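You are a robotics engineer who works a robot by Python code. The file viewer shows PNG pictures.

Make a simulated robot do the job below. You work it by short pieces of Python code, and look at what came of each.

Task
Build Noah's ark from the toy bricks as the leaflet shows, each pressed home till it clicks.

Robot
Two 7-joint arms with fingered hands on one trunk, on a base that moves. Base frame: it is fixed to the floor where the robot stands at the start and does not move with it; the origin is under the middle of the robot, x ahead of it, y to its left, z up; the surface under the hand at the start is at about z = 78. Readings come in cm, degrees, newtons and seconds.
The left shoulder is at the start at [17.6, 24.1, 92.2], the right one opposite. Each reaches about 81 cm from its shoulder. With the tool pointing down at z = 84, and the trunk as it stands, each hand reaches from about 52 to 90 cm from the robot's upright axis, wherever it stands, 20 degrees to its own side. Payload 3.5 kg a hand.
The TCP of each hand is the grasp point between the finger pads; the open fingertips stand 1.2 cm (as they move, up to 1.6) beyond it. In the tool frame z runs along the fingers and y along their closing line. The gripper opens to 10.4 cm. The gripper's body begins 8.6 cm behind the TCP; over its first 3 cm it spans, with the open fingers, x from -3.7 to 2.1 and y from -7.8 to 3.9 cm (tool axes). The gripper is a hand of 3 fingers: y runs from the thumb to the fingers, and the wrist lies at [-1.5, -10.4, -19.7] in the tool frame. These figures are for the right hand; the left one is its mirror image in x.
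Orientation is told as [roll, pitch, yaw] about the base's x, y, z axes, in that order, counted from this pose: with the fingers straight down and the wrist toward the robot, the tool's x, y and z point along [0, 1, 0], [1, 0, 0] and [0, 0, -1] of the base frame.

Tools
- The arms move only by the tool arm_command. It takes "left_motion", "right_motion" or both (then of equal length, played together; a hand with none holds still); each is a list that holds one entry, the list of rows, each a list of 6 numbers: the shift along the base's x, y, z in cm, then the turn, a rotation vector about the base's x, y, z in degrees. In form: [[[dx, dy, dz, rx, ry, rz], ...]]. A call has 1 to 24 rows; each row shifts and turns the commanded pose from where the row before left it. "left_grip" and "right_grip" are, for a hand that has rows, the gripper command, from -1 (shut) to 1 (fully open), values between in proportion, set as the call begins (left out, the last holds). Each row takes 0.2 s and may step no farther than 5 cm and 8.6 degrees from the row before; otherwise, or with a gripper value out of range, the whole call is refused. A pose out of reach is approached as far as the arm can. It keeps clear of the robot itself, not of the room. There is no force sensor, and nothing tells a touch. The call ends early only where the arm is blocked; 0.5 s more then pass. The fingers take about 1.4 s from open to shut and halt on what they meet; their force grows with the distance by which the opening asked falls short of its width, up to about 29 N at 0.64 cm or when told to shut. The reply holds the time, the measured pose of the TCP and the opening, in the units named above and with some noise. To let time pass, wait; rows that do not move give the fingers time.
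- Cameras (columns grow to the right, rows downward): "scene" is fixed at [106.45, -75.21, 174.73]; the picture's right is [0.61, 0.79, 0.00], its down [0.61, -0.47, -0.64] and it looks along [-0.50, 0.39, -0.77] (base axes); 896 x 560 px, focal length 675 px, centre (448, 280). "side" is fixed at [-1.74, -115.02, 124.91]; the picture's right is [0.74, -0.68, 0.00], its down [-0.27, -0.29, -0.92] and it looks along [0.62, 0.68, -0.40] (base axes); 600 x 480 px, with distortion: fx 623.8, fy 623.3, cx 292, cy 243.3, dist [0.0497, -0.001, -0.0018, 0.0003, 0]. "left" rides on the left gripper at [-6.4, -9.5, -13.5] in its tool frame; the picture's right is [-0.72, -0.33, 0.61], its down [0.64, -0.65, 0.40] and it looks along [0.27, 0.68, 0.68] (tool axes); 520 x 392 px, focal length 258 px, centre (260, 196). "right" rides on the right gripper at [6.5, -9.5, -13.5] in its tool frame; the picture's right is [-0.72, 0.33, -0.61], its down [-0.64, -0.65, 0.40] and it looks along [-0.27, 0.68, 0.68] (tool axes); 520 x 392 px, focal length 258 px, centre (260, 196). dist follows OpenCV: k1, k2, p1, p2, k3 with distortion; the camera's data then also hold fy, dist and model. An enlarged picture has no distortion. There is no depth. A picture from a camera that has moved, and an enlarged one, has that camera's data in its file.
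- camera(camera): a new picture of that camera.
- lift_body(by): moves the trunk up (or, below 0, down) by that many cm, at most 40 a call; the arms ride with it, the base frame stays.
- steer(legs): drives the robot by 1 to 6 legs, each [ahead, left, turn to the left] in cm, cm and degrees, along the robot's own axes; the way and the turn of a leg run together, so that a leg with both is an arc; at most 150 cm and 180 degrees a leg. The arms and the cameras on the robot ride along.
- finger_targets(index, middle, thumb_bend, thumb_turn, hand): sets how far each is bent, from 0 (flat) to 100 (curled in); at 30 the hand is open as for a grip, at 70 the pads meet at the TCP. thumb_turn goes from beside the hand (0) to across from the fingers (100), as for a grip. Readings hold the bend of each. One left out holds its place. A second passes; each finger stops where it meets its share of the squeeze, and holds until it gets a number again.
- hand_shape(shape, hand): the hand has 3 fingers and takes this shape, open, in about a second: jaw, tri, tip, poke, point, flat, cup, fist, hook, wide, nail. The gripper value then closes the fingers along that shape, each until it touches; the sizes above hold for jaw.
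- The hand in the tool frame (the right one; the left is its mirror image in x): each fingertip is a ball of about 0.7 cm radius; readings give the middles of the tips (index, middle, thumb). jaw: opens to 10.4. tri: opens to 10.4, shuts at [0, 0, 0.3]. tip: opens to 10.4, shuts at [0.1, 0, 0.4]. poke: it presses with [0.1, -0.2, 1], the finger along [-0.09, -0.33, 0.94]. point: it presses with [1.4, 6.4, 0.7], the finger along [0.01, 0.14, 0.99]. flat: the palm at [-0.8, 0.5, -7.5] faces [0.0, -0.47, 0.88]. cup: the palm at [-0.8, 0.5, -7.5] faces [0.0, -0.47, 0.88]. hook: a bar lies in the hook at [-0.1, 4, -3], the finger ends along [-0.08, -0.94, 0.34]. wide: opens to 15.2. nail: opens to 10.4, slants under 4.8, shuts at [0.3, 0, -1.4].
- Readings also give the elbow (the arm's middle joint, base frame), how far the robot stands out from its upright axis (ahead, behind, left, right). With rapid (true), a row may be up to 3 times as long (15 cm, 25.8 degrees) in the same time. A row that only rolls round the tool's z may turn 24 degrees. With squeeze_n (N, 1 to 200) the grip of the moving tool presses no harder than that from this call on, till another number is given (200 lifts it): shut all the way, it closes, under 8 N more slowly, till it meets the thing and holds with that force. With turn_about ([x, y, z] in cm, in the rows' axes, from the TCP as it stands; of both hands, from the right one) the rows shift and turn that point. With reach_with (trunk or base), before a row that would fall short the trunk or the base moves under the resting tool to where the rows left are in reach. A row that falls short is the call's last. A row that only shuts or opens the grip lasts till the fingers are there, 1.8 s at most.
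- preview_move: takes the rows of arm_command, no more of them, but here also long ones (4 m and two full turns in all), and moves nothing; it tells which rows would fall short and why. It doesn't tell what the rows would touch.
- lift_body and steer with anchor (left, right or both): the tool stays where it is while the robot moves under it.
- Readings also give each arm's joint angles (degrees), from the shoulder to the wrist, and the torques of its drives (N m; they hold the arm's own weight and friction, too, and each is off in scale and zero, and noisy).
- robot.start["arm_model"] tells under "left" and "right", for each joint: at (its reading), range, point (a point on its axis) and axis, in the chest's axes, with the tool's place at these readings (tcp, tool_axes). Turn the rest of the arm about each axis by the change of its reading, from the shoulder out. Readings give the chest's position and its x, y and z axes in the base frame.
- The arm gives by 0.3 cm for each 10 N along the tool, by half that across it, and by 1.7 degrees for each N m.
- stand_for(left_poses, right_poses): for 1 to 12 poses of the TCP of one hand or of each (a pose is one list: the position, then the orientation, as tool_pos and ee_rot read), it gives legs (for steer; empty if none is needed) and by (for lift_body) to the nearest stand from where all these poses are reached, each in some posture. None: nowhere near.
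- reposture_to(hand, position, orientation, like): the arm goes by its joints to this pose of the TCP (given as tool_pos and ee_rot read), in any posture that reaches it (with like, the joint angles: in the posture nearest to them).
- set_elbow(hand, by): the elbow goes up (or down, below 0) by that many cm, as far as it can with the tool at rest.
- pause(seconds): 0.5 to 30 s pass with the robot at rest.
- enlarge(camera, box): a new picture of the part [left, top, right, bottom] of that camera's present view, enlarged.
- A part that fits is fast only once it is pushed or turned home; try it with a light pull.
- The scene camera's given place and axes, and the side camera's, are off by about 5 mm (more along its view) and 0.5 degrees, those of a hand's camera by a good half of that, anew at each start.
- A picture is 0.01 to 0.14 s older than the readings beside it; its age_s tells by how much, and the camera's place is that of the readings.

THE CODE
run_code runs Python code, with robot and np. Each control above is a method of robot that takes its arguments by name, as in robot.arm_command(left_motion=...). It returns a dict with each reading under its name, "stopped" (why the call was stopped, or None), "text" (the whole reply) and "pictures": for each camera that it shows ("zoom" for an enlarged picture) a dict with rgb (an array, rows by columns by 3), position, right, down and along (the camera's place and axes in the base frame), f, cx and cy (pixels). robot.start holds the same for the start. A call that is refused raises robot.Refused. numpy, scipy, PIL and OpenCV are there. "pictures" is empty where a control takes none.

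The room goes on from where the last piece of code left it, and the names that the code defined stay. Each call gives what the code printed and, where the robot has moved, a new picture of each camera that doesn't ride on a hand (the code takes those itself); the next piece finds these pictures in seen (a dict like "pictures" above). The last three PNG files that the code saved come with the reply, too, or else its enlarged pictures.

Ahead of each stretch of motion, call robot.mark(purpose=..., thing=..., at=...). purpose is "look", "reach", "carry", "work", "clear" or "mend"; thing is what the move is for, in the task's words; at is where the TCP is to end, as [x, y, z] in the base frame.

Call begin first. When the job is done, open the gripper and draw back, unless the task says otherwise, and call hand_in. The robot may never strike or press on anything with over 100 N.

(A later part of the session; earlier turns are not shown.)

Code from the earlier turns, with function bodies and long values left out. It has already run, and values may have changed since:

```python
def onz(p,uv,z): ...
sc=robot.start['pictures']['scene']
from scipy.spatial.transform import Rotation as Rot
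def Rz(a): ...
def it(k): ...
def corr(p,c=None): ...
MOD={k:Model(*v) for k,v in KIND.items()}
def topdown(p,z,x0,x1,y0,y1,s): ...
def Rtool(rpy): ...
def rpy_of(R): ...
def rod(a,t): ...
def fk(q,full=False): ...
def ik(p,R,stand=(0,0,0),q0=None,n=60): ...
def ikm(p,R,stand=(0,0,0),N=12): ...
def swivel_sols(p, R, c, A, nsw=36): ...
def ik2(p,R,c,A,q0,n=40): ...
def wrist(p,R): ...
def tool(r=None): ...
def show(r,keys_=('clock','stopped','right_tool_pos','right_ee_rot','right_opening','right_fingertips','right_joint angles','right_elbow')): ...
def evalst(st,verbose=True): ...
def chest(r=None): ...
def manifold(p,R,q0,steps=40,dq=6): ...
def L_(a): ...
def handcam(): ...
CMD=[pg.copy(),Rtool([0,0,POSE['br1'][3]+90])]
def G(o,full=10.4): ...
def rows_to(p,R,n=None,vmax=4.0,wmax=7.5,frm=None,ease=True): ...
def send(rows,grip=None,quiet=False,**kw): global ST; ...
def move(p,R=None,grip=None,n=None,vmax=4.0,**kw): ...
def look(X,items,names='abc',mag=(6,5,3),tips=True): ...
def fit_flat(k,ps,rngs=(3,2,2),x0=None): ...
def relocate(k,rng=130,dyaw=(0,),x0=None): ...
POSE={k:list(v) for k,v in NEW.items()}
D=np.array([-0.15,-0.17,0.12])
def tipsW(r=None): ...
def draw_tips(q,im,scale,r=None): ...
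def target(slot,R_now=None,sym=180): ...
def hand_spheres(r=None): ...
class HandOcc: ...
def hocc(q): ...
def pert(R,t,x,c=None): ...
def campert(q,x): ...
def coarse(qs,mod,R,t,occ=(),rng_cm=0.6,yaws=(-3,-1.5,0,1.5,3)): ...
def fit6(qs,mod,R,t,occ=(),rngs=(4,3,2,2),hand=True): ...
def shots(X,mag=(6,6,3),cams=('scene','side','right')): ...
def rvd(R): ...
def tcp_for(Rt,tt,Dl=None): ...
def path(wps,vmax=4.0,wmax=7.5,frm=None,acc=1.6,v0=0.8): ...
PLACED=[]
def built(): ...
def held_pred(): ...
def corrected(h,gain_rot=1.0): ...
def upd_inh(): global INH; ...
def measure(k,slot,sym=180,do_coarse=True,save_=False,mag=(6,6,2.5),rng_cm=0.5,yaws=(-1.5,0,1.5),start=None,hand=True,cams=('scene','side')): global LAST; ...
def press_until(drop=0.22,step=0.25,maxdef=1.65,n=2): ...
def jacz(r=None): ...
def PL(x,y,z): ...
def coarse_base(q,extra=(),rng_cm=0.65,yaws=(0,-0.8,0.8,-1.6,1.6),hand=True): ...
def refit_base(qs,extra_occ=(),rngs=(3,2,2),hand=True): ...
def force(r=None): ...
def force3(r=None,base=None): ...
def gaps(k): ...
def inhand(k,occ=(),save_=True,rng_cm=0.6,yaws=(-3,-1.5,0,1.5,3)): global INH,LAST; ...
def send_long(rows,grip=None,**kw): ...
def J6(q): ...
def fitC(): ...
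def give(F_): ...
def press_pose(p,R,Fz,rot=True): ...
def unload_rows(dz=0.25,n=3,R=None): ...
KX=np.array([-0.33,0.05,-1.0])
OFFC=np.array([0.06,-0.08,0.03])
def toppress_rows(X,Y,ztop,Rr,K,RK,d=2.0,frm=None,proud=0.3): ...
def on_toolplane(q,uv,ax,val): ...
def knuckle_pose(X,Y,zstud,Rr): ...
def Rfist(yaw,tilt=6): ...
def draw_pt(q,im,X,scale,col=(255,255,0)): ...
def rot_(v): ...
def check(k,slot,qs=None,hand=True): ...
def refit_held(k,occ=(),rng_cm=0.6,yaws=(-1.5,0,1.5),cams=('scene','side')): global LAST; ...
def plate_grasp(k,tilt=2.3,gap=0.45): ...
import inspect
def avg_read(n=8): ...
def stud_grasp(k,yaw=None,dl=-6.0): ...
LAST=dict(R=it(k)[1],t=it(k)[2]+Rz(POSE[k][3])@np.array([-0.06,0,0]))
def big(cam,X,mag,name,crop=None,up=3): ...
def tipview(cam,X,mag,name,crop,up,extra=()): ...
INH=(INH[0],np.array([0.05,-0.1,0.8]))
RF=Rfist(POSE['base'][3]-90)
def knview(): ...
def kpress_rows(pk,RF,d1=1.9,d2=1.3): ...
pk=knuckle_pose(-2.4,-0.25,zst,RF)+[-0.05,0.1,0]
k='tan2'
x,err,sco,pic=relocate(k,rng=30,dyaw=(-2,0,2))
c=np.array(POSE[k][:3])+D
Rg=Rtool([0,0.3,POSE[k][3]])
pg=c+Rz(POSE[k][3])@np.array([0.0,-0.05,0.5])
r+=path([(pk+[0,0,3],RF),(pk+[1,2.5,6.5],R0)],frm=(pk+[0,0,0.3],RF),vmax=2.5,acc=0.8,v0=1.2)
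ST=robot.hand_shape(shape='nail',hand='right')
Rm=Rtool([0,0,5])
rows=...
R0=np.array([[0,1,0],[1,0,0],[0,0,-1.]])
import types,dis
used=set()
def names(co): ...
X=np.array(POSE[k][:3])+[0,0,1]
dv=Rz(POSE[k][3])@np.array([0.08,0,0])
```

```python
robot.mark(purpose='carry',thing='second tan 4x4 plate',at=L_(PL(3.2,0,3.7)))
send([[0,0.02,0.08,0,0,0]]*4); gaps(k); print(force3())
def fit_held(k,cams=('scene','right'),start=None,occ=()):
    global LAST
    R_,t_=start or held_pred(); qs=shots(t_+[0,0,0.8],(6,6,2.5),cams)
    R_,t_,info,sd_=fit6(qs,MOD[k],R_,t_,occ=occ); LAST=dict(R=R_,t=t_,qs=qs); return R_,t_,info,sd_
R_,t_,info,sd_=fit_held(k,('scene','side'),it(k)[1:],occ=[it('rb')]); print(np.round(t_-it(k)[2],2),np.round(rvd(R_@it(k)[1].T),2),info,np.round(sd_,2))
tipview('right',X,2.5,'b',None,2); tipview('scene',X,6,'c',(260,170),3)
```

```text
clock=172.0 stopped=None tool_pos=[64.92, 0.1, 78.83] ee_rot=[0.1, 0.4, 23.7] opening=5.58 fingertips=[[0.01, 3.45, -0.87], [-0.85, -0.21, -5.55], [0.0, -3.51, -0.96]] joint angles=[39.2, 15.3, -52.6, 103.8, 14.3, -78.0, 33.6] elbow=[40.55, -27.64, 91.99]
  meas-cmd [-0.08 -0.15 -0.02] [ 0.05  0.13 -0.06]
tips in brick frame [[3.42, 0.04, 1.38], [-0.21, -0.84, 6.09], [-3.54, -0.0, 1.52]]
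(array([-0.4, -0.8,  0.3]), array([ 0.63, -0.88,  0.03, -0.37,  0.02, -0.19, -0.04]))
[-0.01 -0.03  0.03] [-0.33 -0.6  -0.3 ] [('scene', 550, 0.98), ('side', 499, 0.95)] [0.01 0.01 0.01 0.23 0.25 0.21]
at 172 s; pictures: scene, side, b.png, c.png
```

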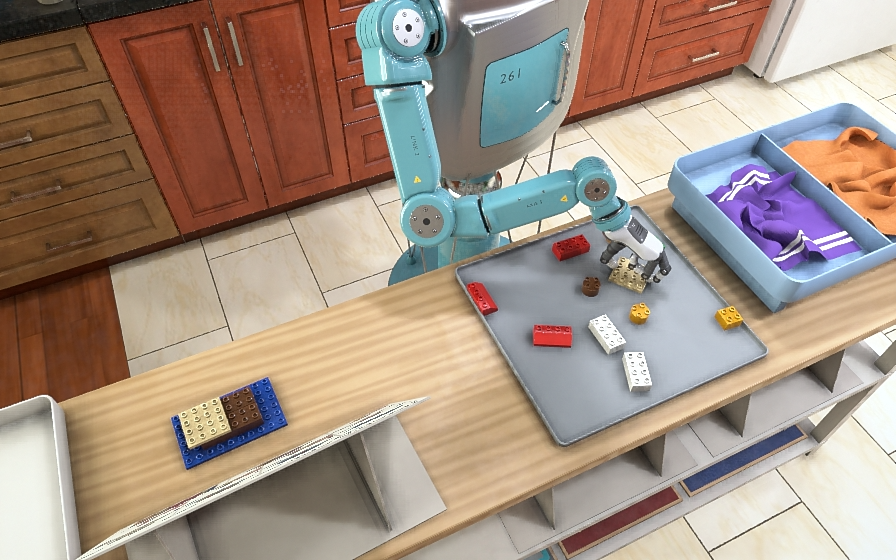

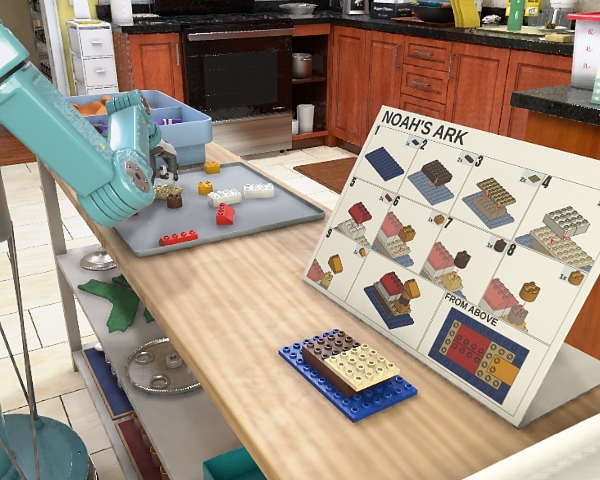

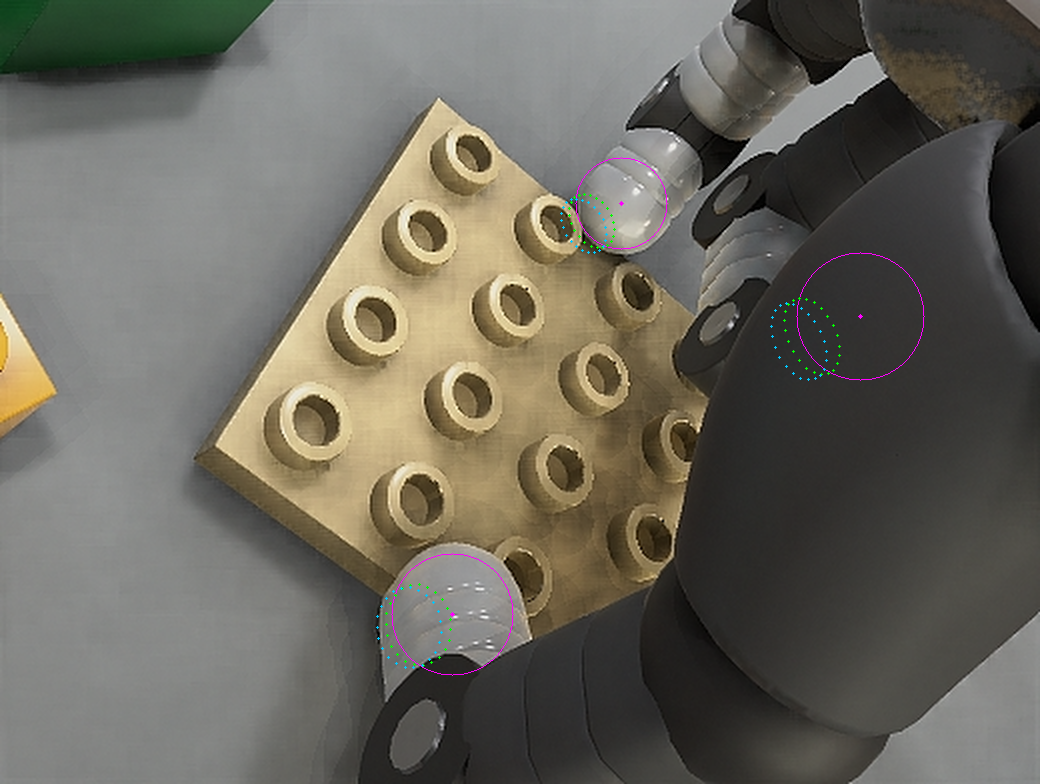

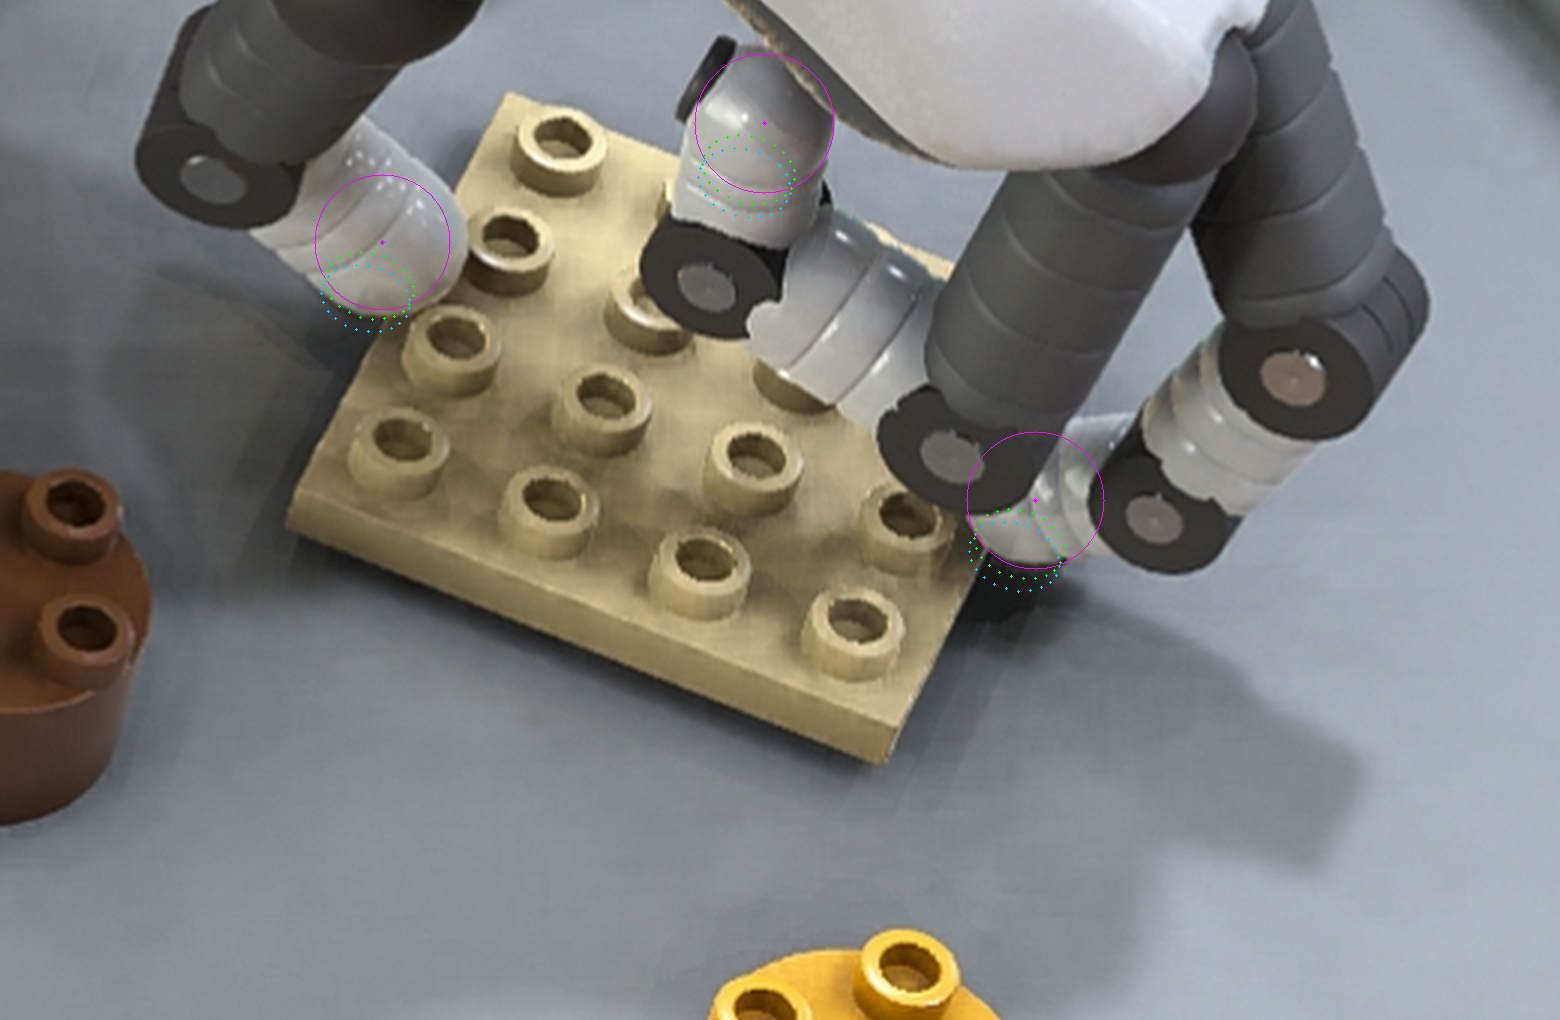

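```python
inhand(k,occ=[it('rb')],rng_cm=0.5,yaws=(-1,0,1)); print(np.round(Rz(POSE[k][3]).T@rvd(LAST['R']@it(k)[1].T),2))
print('tips in plate frame',np.round((tipsW()-D-LAST['t'])@LAST['R'],2).tolist())
```

```text
moved by [-0.09  0.13  0.1 ] [-1.74 -0.71 -0.41] [('scene', 646, 0.26), ('side', 580, 0.31)] [0.01 0.01 0.01 0.16 0.17 0.15]
in hand [0.14 0.01 0.43]
[-1.88  0.04 -0.41]
tips in plate frame [[3.45, -0.13, 1.28], [-0.17, -1.2, 5.95], [-3.51, -0.23, 1.41]]
at 172 s; pictures: a.png, b.png, c.png
```

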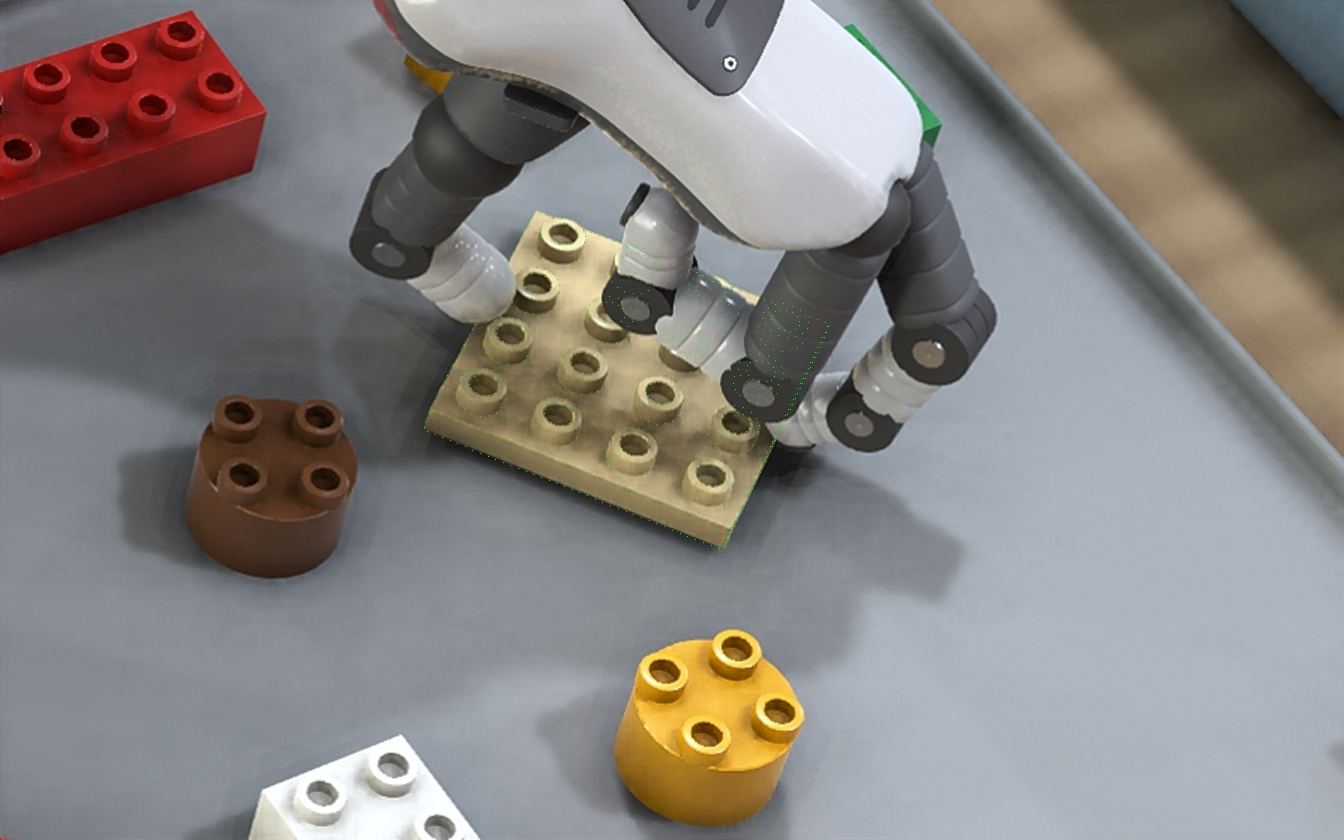

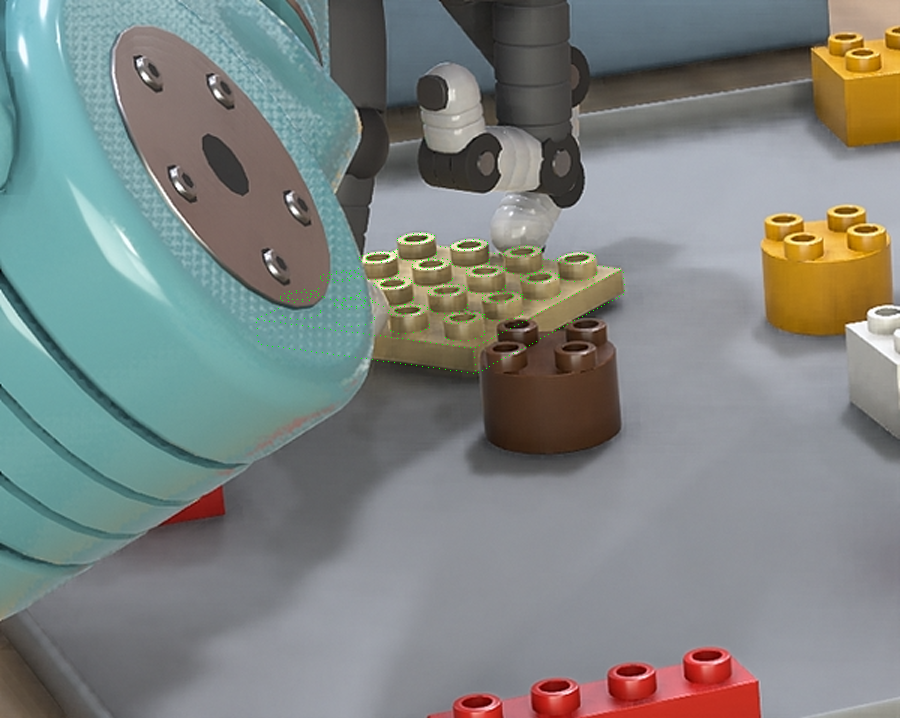

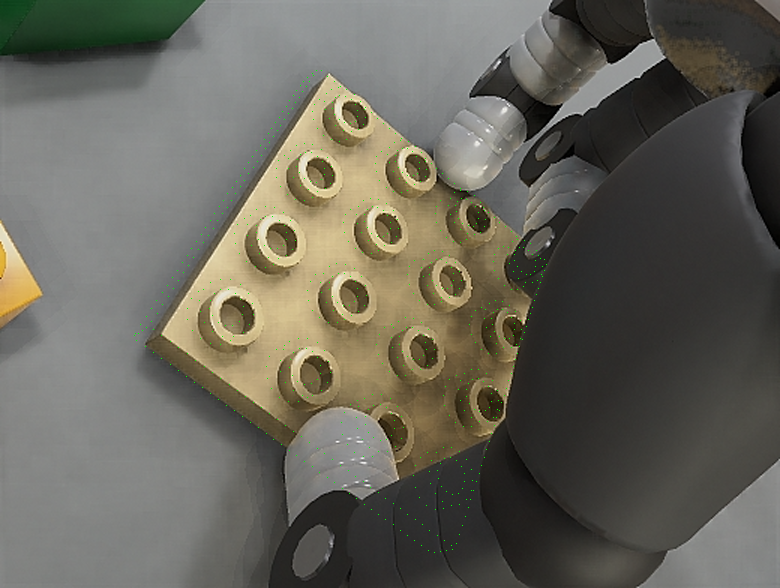

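```python
send([[0,0,z,0,0,0] for z in (0.3,0.6,0.8,0.8,0.8,0.5)])
refit_held(k,rng_cm=0.5); print(INH[1],np.round(Rz(POSE[k][3]).T@rvd(LAST['R']@it(k)[1].T),2))
print('tips in plate frame',np.round((tipsW()-D-LAST['t'])@LAST['R'],2).tolist())
q=tipview('side',LAST['t']+[0,0,1],6,'a',(130,80),5)
```

```text
clock=173.6 stopped=None tool_pos=[64.93, 0.04, 82.66] ee_rot=[0.2, 0.4, 23.7] opening=5.57 fingertips=[[0.06, 3.44, -0.82], [-0.95, -0.2, -5.8], [0.12, -3.47, -0.85]] joint angles=[42.4, 15.3, -51.6, 108.1, 17.1, -84.2, 34.3] elbow=[42.04, -27.61, 93.2]
  meas-cmd [-0.07 -0.21  0.01] [ 0.14  0.17 -0.06]
slip [-0.06  0.05 -0.08] [-1.75 -0.26  0.27] [('scene', 653, 0.45), ('side', 567, 0.54)]
[ 0.21129364 -0.02431058  0.51438758] [-3.48  0.48 -0.13]
tips in plate frame [[3.46, -0.21, 1.33], [-0.18, -1.57, 6.23], [-3.45, -0.2, 1.35]]
at 174 s; pictures: scene, side, a.png
```

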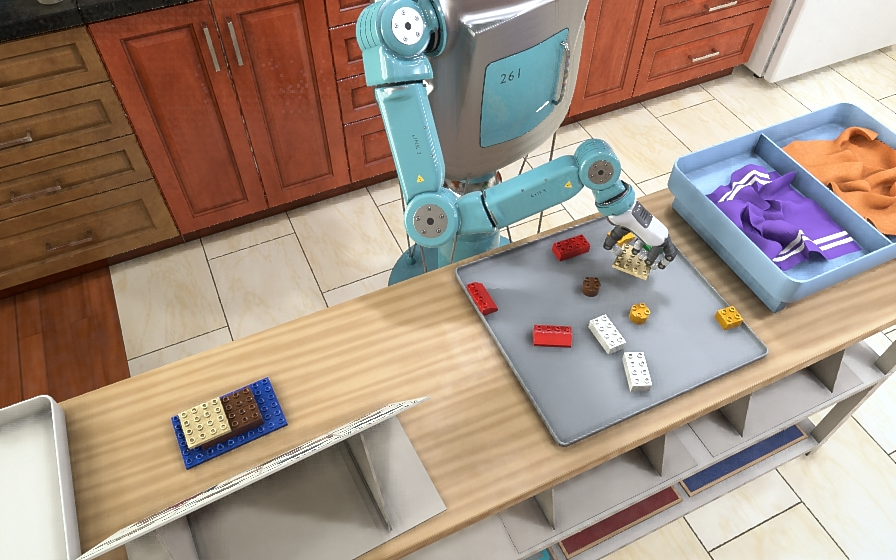

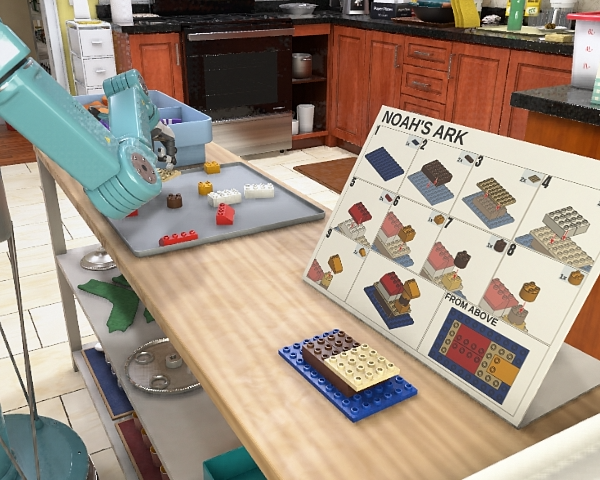

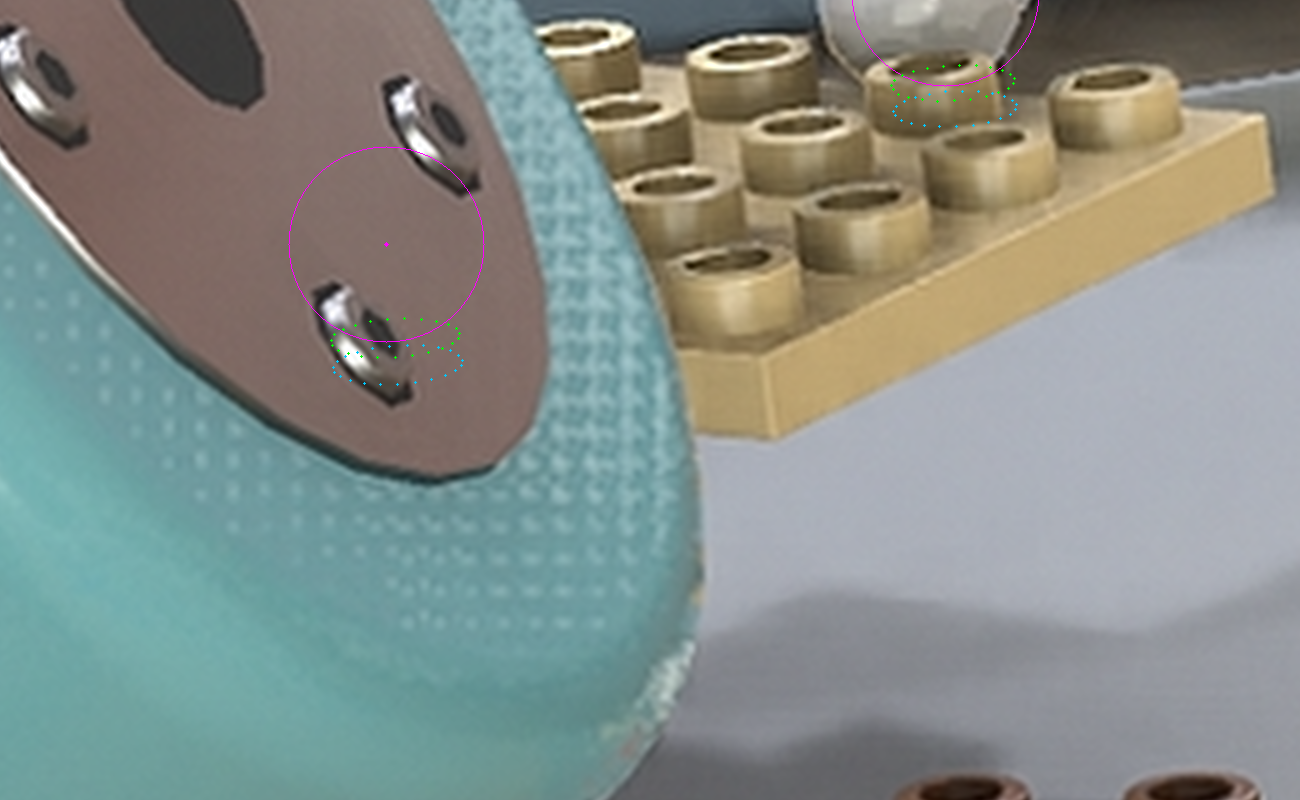

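```python
Rt,tt=target('tanA',LAST['R']@Rz(-33),90); p,R=tcp_for(Rt,tt); print(p,rpy_of(R))
side=Rz(POSE['base'][3])@np.array([1,0,0])
robot.mark(purpose='carry',thing='second tan 4x4 plate',at=L_(p+[0,0,0.35]))
Rm=Rot.from_rotvec(0.7*Rot.from_matrix(R@CMD[1].T).as_rotvec()).as_matrix()@CMD[1]
rows=path([(np.array([50,-47,83.4]),Rm),(p+5*side+[0,0,2.2],R),(p-OFFC+0.25*side+[0,0,1.2],R)],vmax=4.9,acc=1.4,v0=0.9); print(len(rows))
send_long(rows)
measure(k,'tanA',90,save_=True,rng_cm=0.6);
```

```text
[ 46.70588899 -68.98583544  80.95941597] [ 3.68163388 -0.10316473 -9.78848867]
18
clock=177.9 stopped=None tool_pos=[46.5, -68.66, 82.19] ee_rot=[3.8, -0.3, -9.7] opening=4.9 fingertips=[[0.1, 3.17, -1.28], [-0.91, -0.38, -4.66], [0.11, -3.17, -1.43]] joint angles=[46.8, 100.7, -90.6, 67.7, 0.3, 30.0, 99.9] elbow=[22.55, -52.06, 119.1]
  meas-cmd [-0.19 -0.    0.06] [ 0.08 -0.21  0.09]
base moved [ 0.25 -0.09  0.    0.24] 0.27 | held-seat [0.004 0.772 0.903] turn [-0.34 -0.42  0.06] [('scene', 247, 0.94), ('side', 278, 0.98)] sd [0.27 0.27 0.19]
at 178 s; pictures: scene, side, a.png, b.png
```

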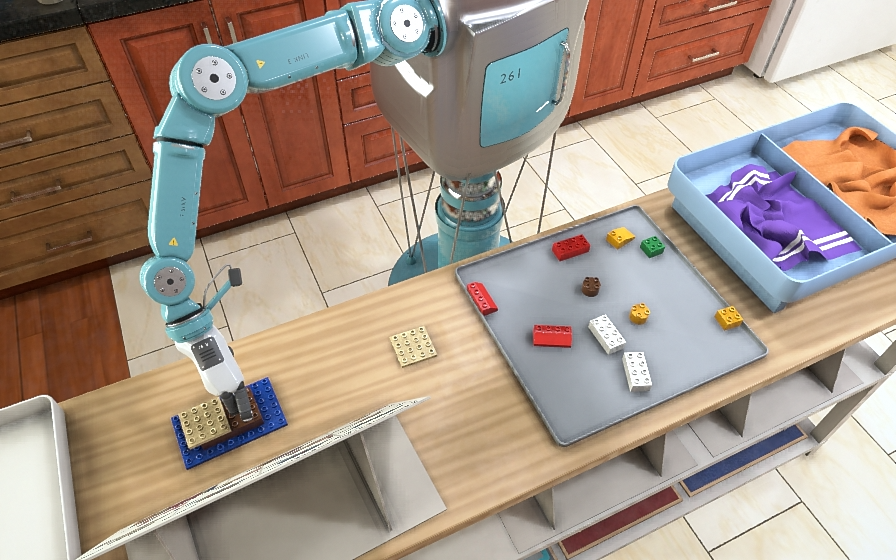

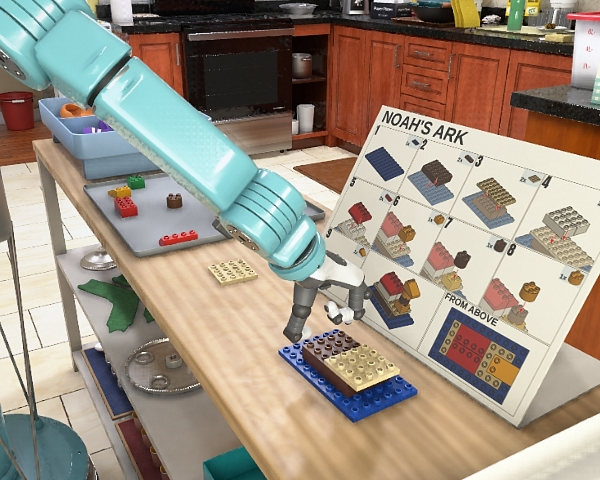

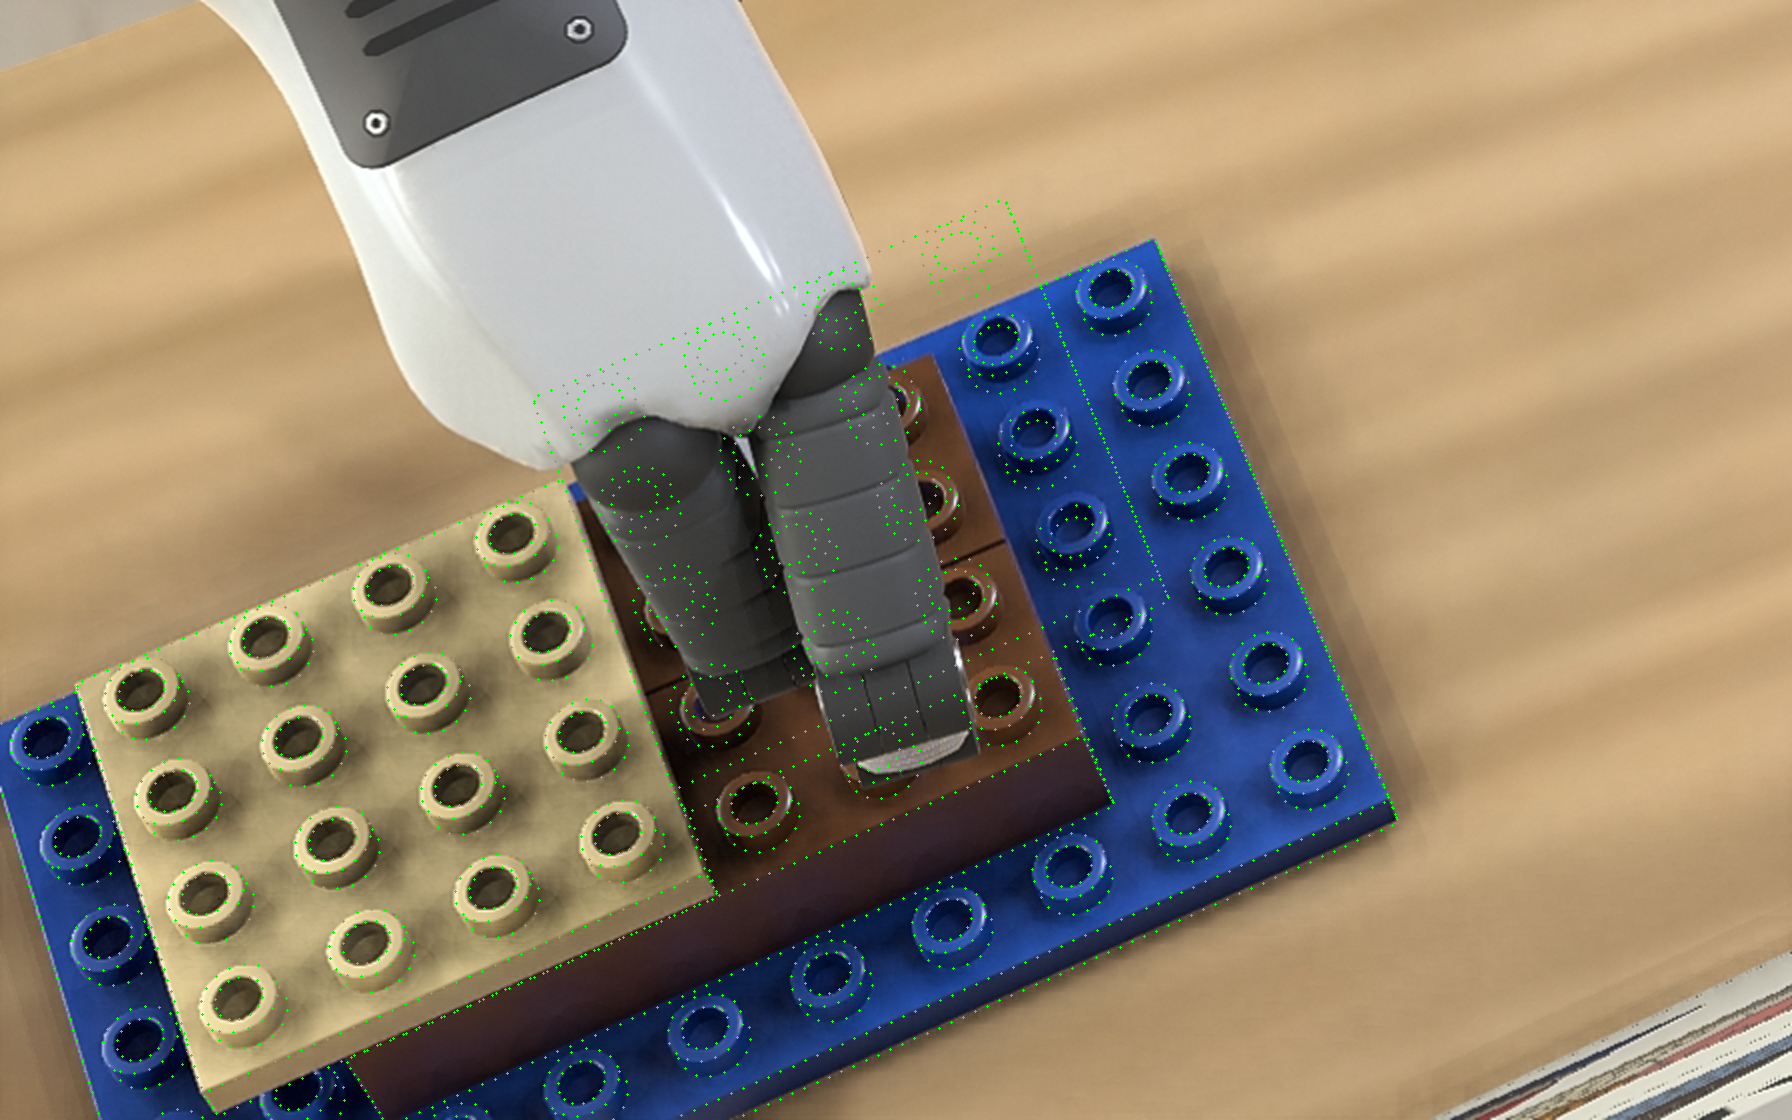

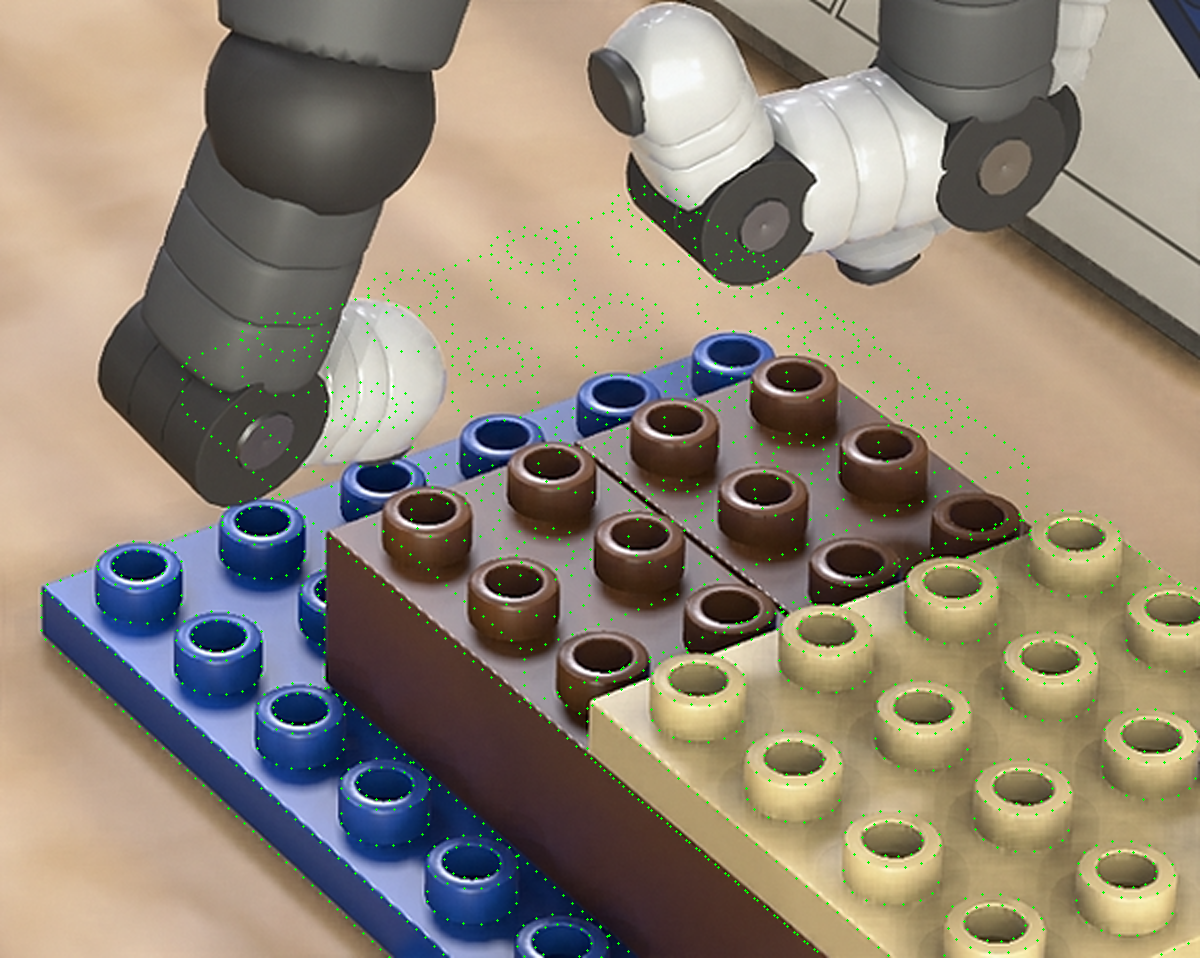

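```python
q=corr(robot.camera(camera='scene')['pictures']['scene']) if False else None
c0=onz(sc,np.array([413,345.]),77.78+0.8); print(c0)
best=None
x0=np.r_[c0[0],c0[1],POSE['base'][2],-15.0]
x,err,sco,pic=relocate('tan2',rng=60,dyaw=np.arange(-20,21,4),x0=x0); print(x,err,sco); POSE['tan2']=x
qs=look(x[:3]+[0,0,0.5],[it('tan2')],names='ab',tips=False)
print(ST['right_joint angles'],ST['chest position'] if 'chest position' in ST else [kk for kk in ST.keys()])
```

```text
[ 51.37709045 -40.2100275   78.58      ]
[ 52.94043972 -40.59134389  77.77961467 -16.12150521] 0.24994021490920604 4.587955130703165
[46.8, 100.7, -90.6, 67.7, 0.3, 30.0, 99.9] [22.08, 2.08, 117.1]
at 178 s; pictures: a.png, b.png
```

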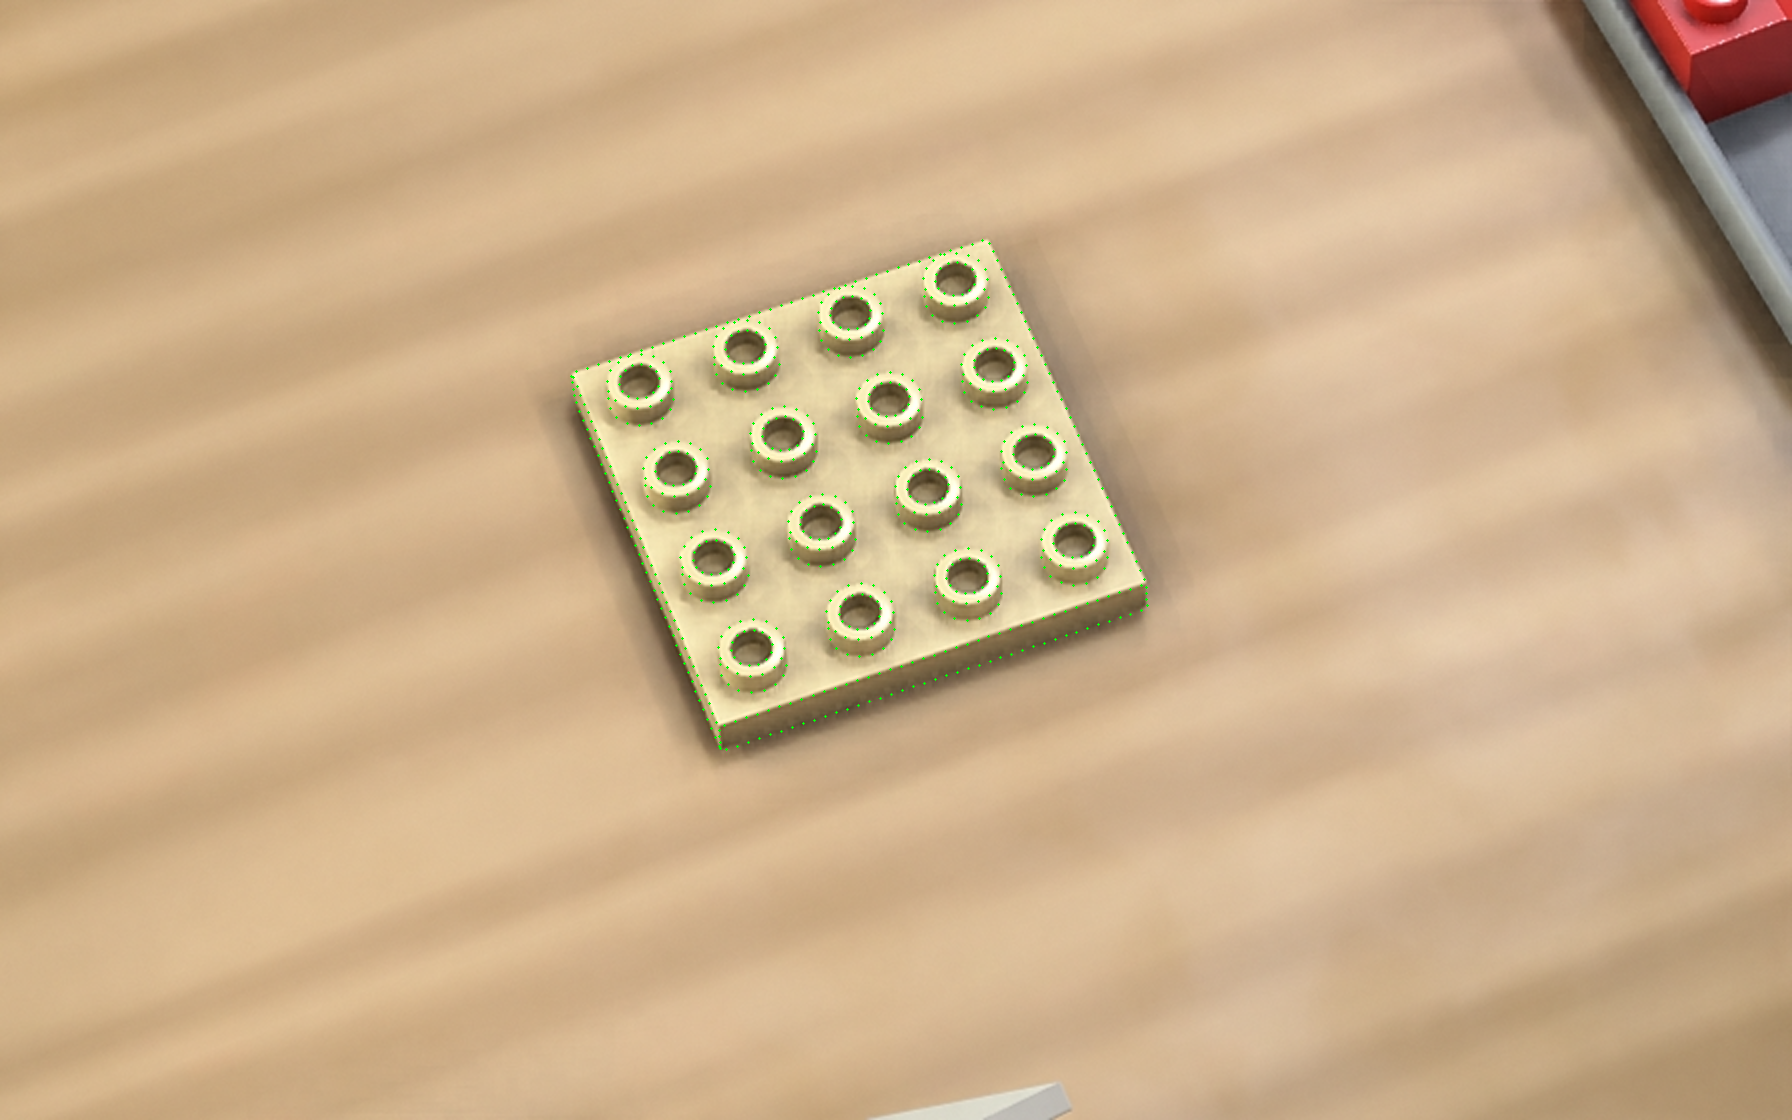

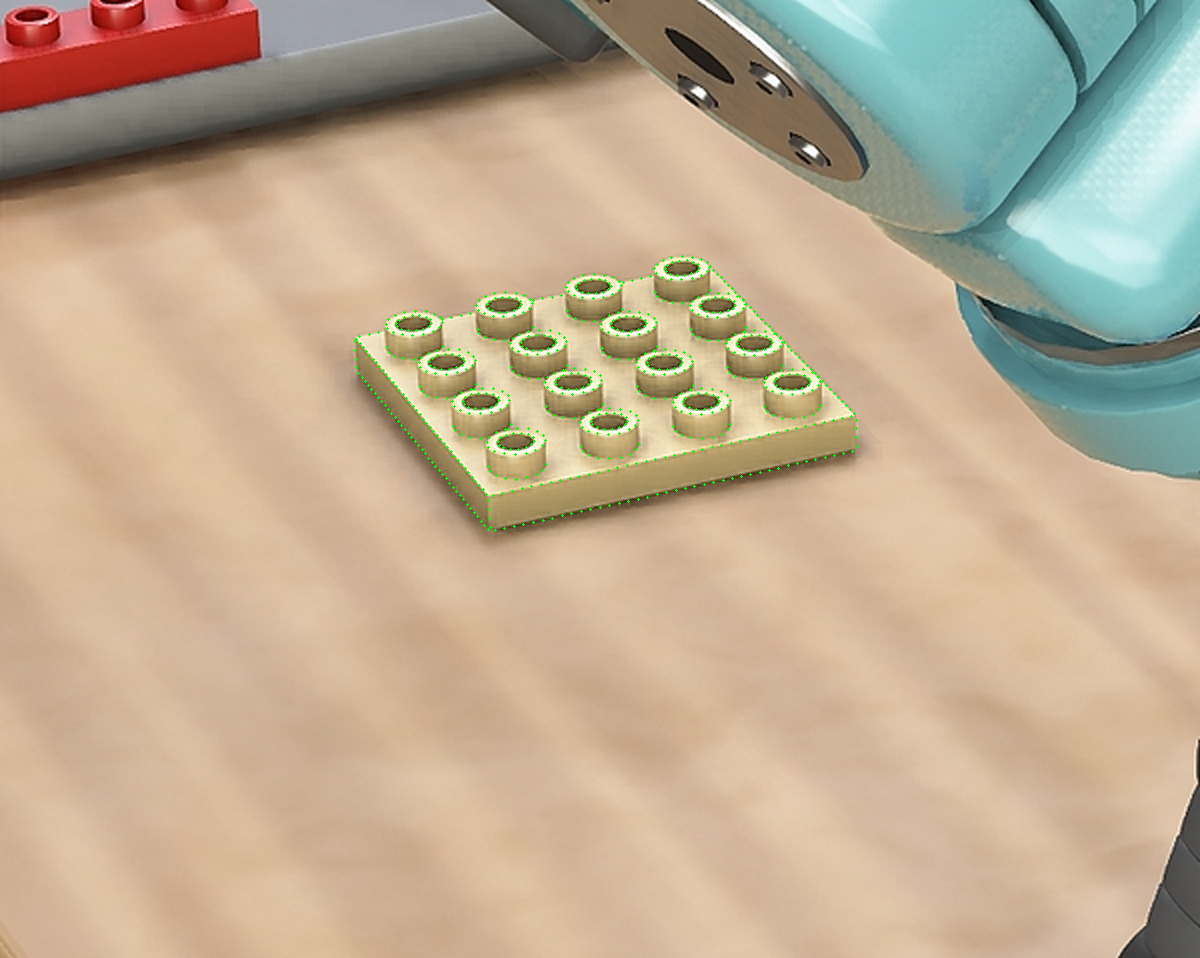

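```python
k='tan2'; c=np.array(POSE[k][:3])+D; Rg=Rtool([0,0.3,POSE[k][3]])
pg=c+Rz(POSE[k][3])@np.array([0.05,0.08,0.4])
robot.mark(purpose='mend',thing='second tan 4x4 plate',at=L_(pg))
rows=path([(CMD[0]+[0,2,1.0],CMD[1]),(np.array([48.8,-51,83.]),Rtool([1,0,-14])),(pg+[0,-0.5,3.5],Rg),(pg-OFFC+[0,0,1.05],Rg)],vmax=4.2,acc=1.3,v0=0.7); print(len(rows))
send_long(rows,G(5.7),squeeze_n=7); gaps(k); t0=np.array(ST['right_joint torques'])
X=np.array(POSE[k][:3])+[0,0,1]
tipview('side',X,6,'a',(200,130),3); tipview('right',X,2.5,'b',None,2); tipview('scene',X,6,'c',(260,200),3)
print(give([0,0,10]))
```

```text
11
clock=180.4 stopped=None tool_pos=[52.69, -40.74, 79.34] ee_rot=[-0.1, 0.2, -16.1] opening=5.7 fingertips=[[0.02, 3.47, -0.69], [-0.91, -0.38, -4.66], [-0.06, -3.58, -0.8]] joint angles=[15.7, 95.4, -53.1, 127.8, 11.9, -43.6, 96.4] elbow=[25.75, -52.12, 117.64]
  meas-cmd [-0.11 -0.12  0.02] [-0.12 -0.07  0.02]
tips in brick frame [[3.37, 0.02, 2.12], [-0.47, -0.91, 6.1], [-3.68, -0.07, 2.25]]
(array([ 0.24708975, -0.03323835,  0.24599545]), array([-0.12862568, -0.41032537,  0.1050946 ]))
at 180 s; pictures: scene, side, a.png, b.png, c.png
```

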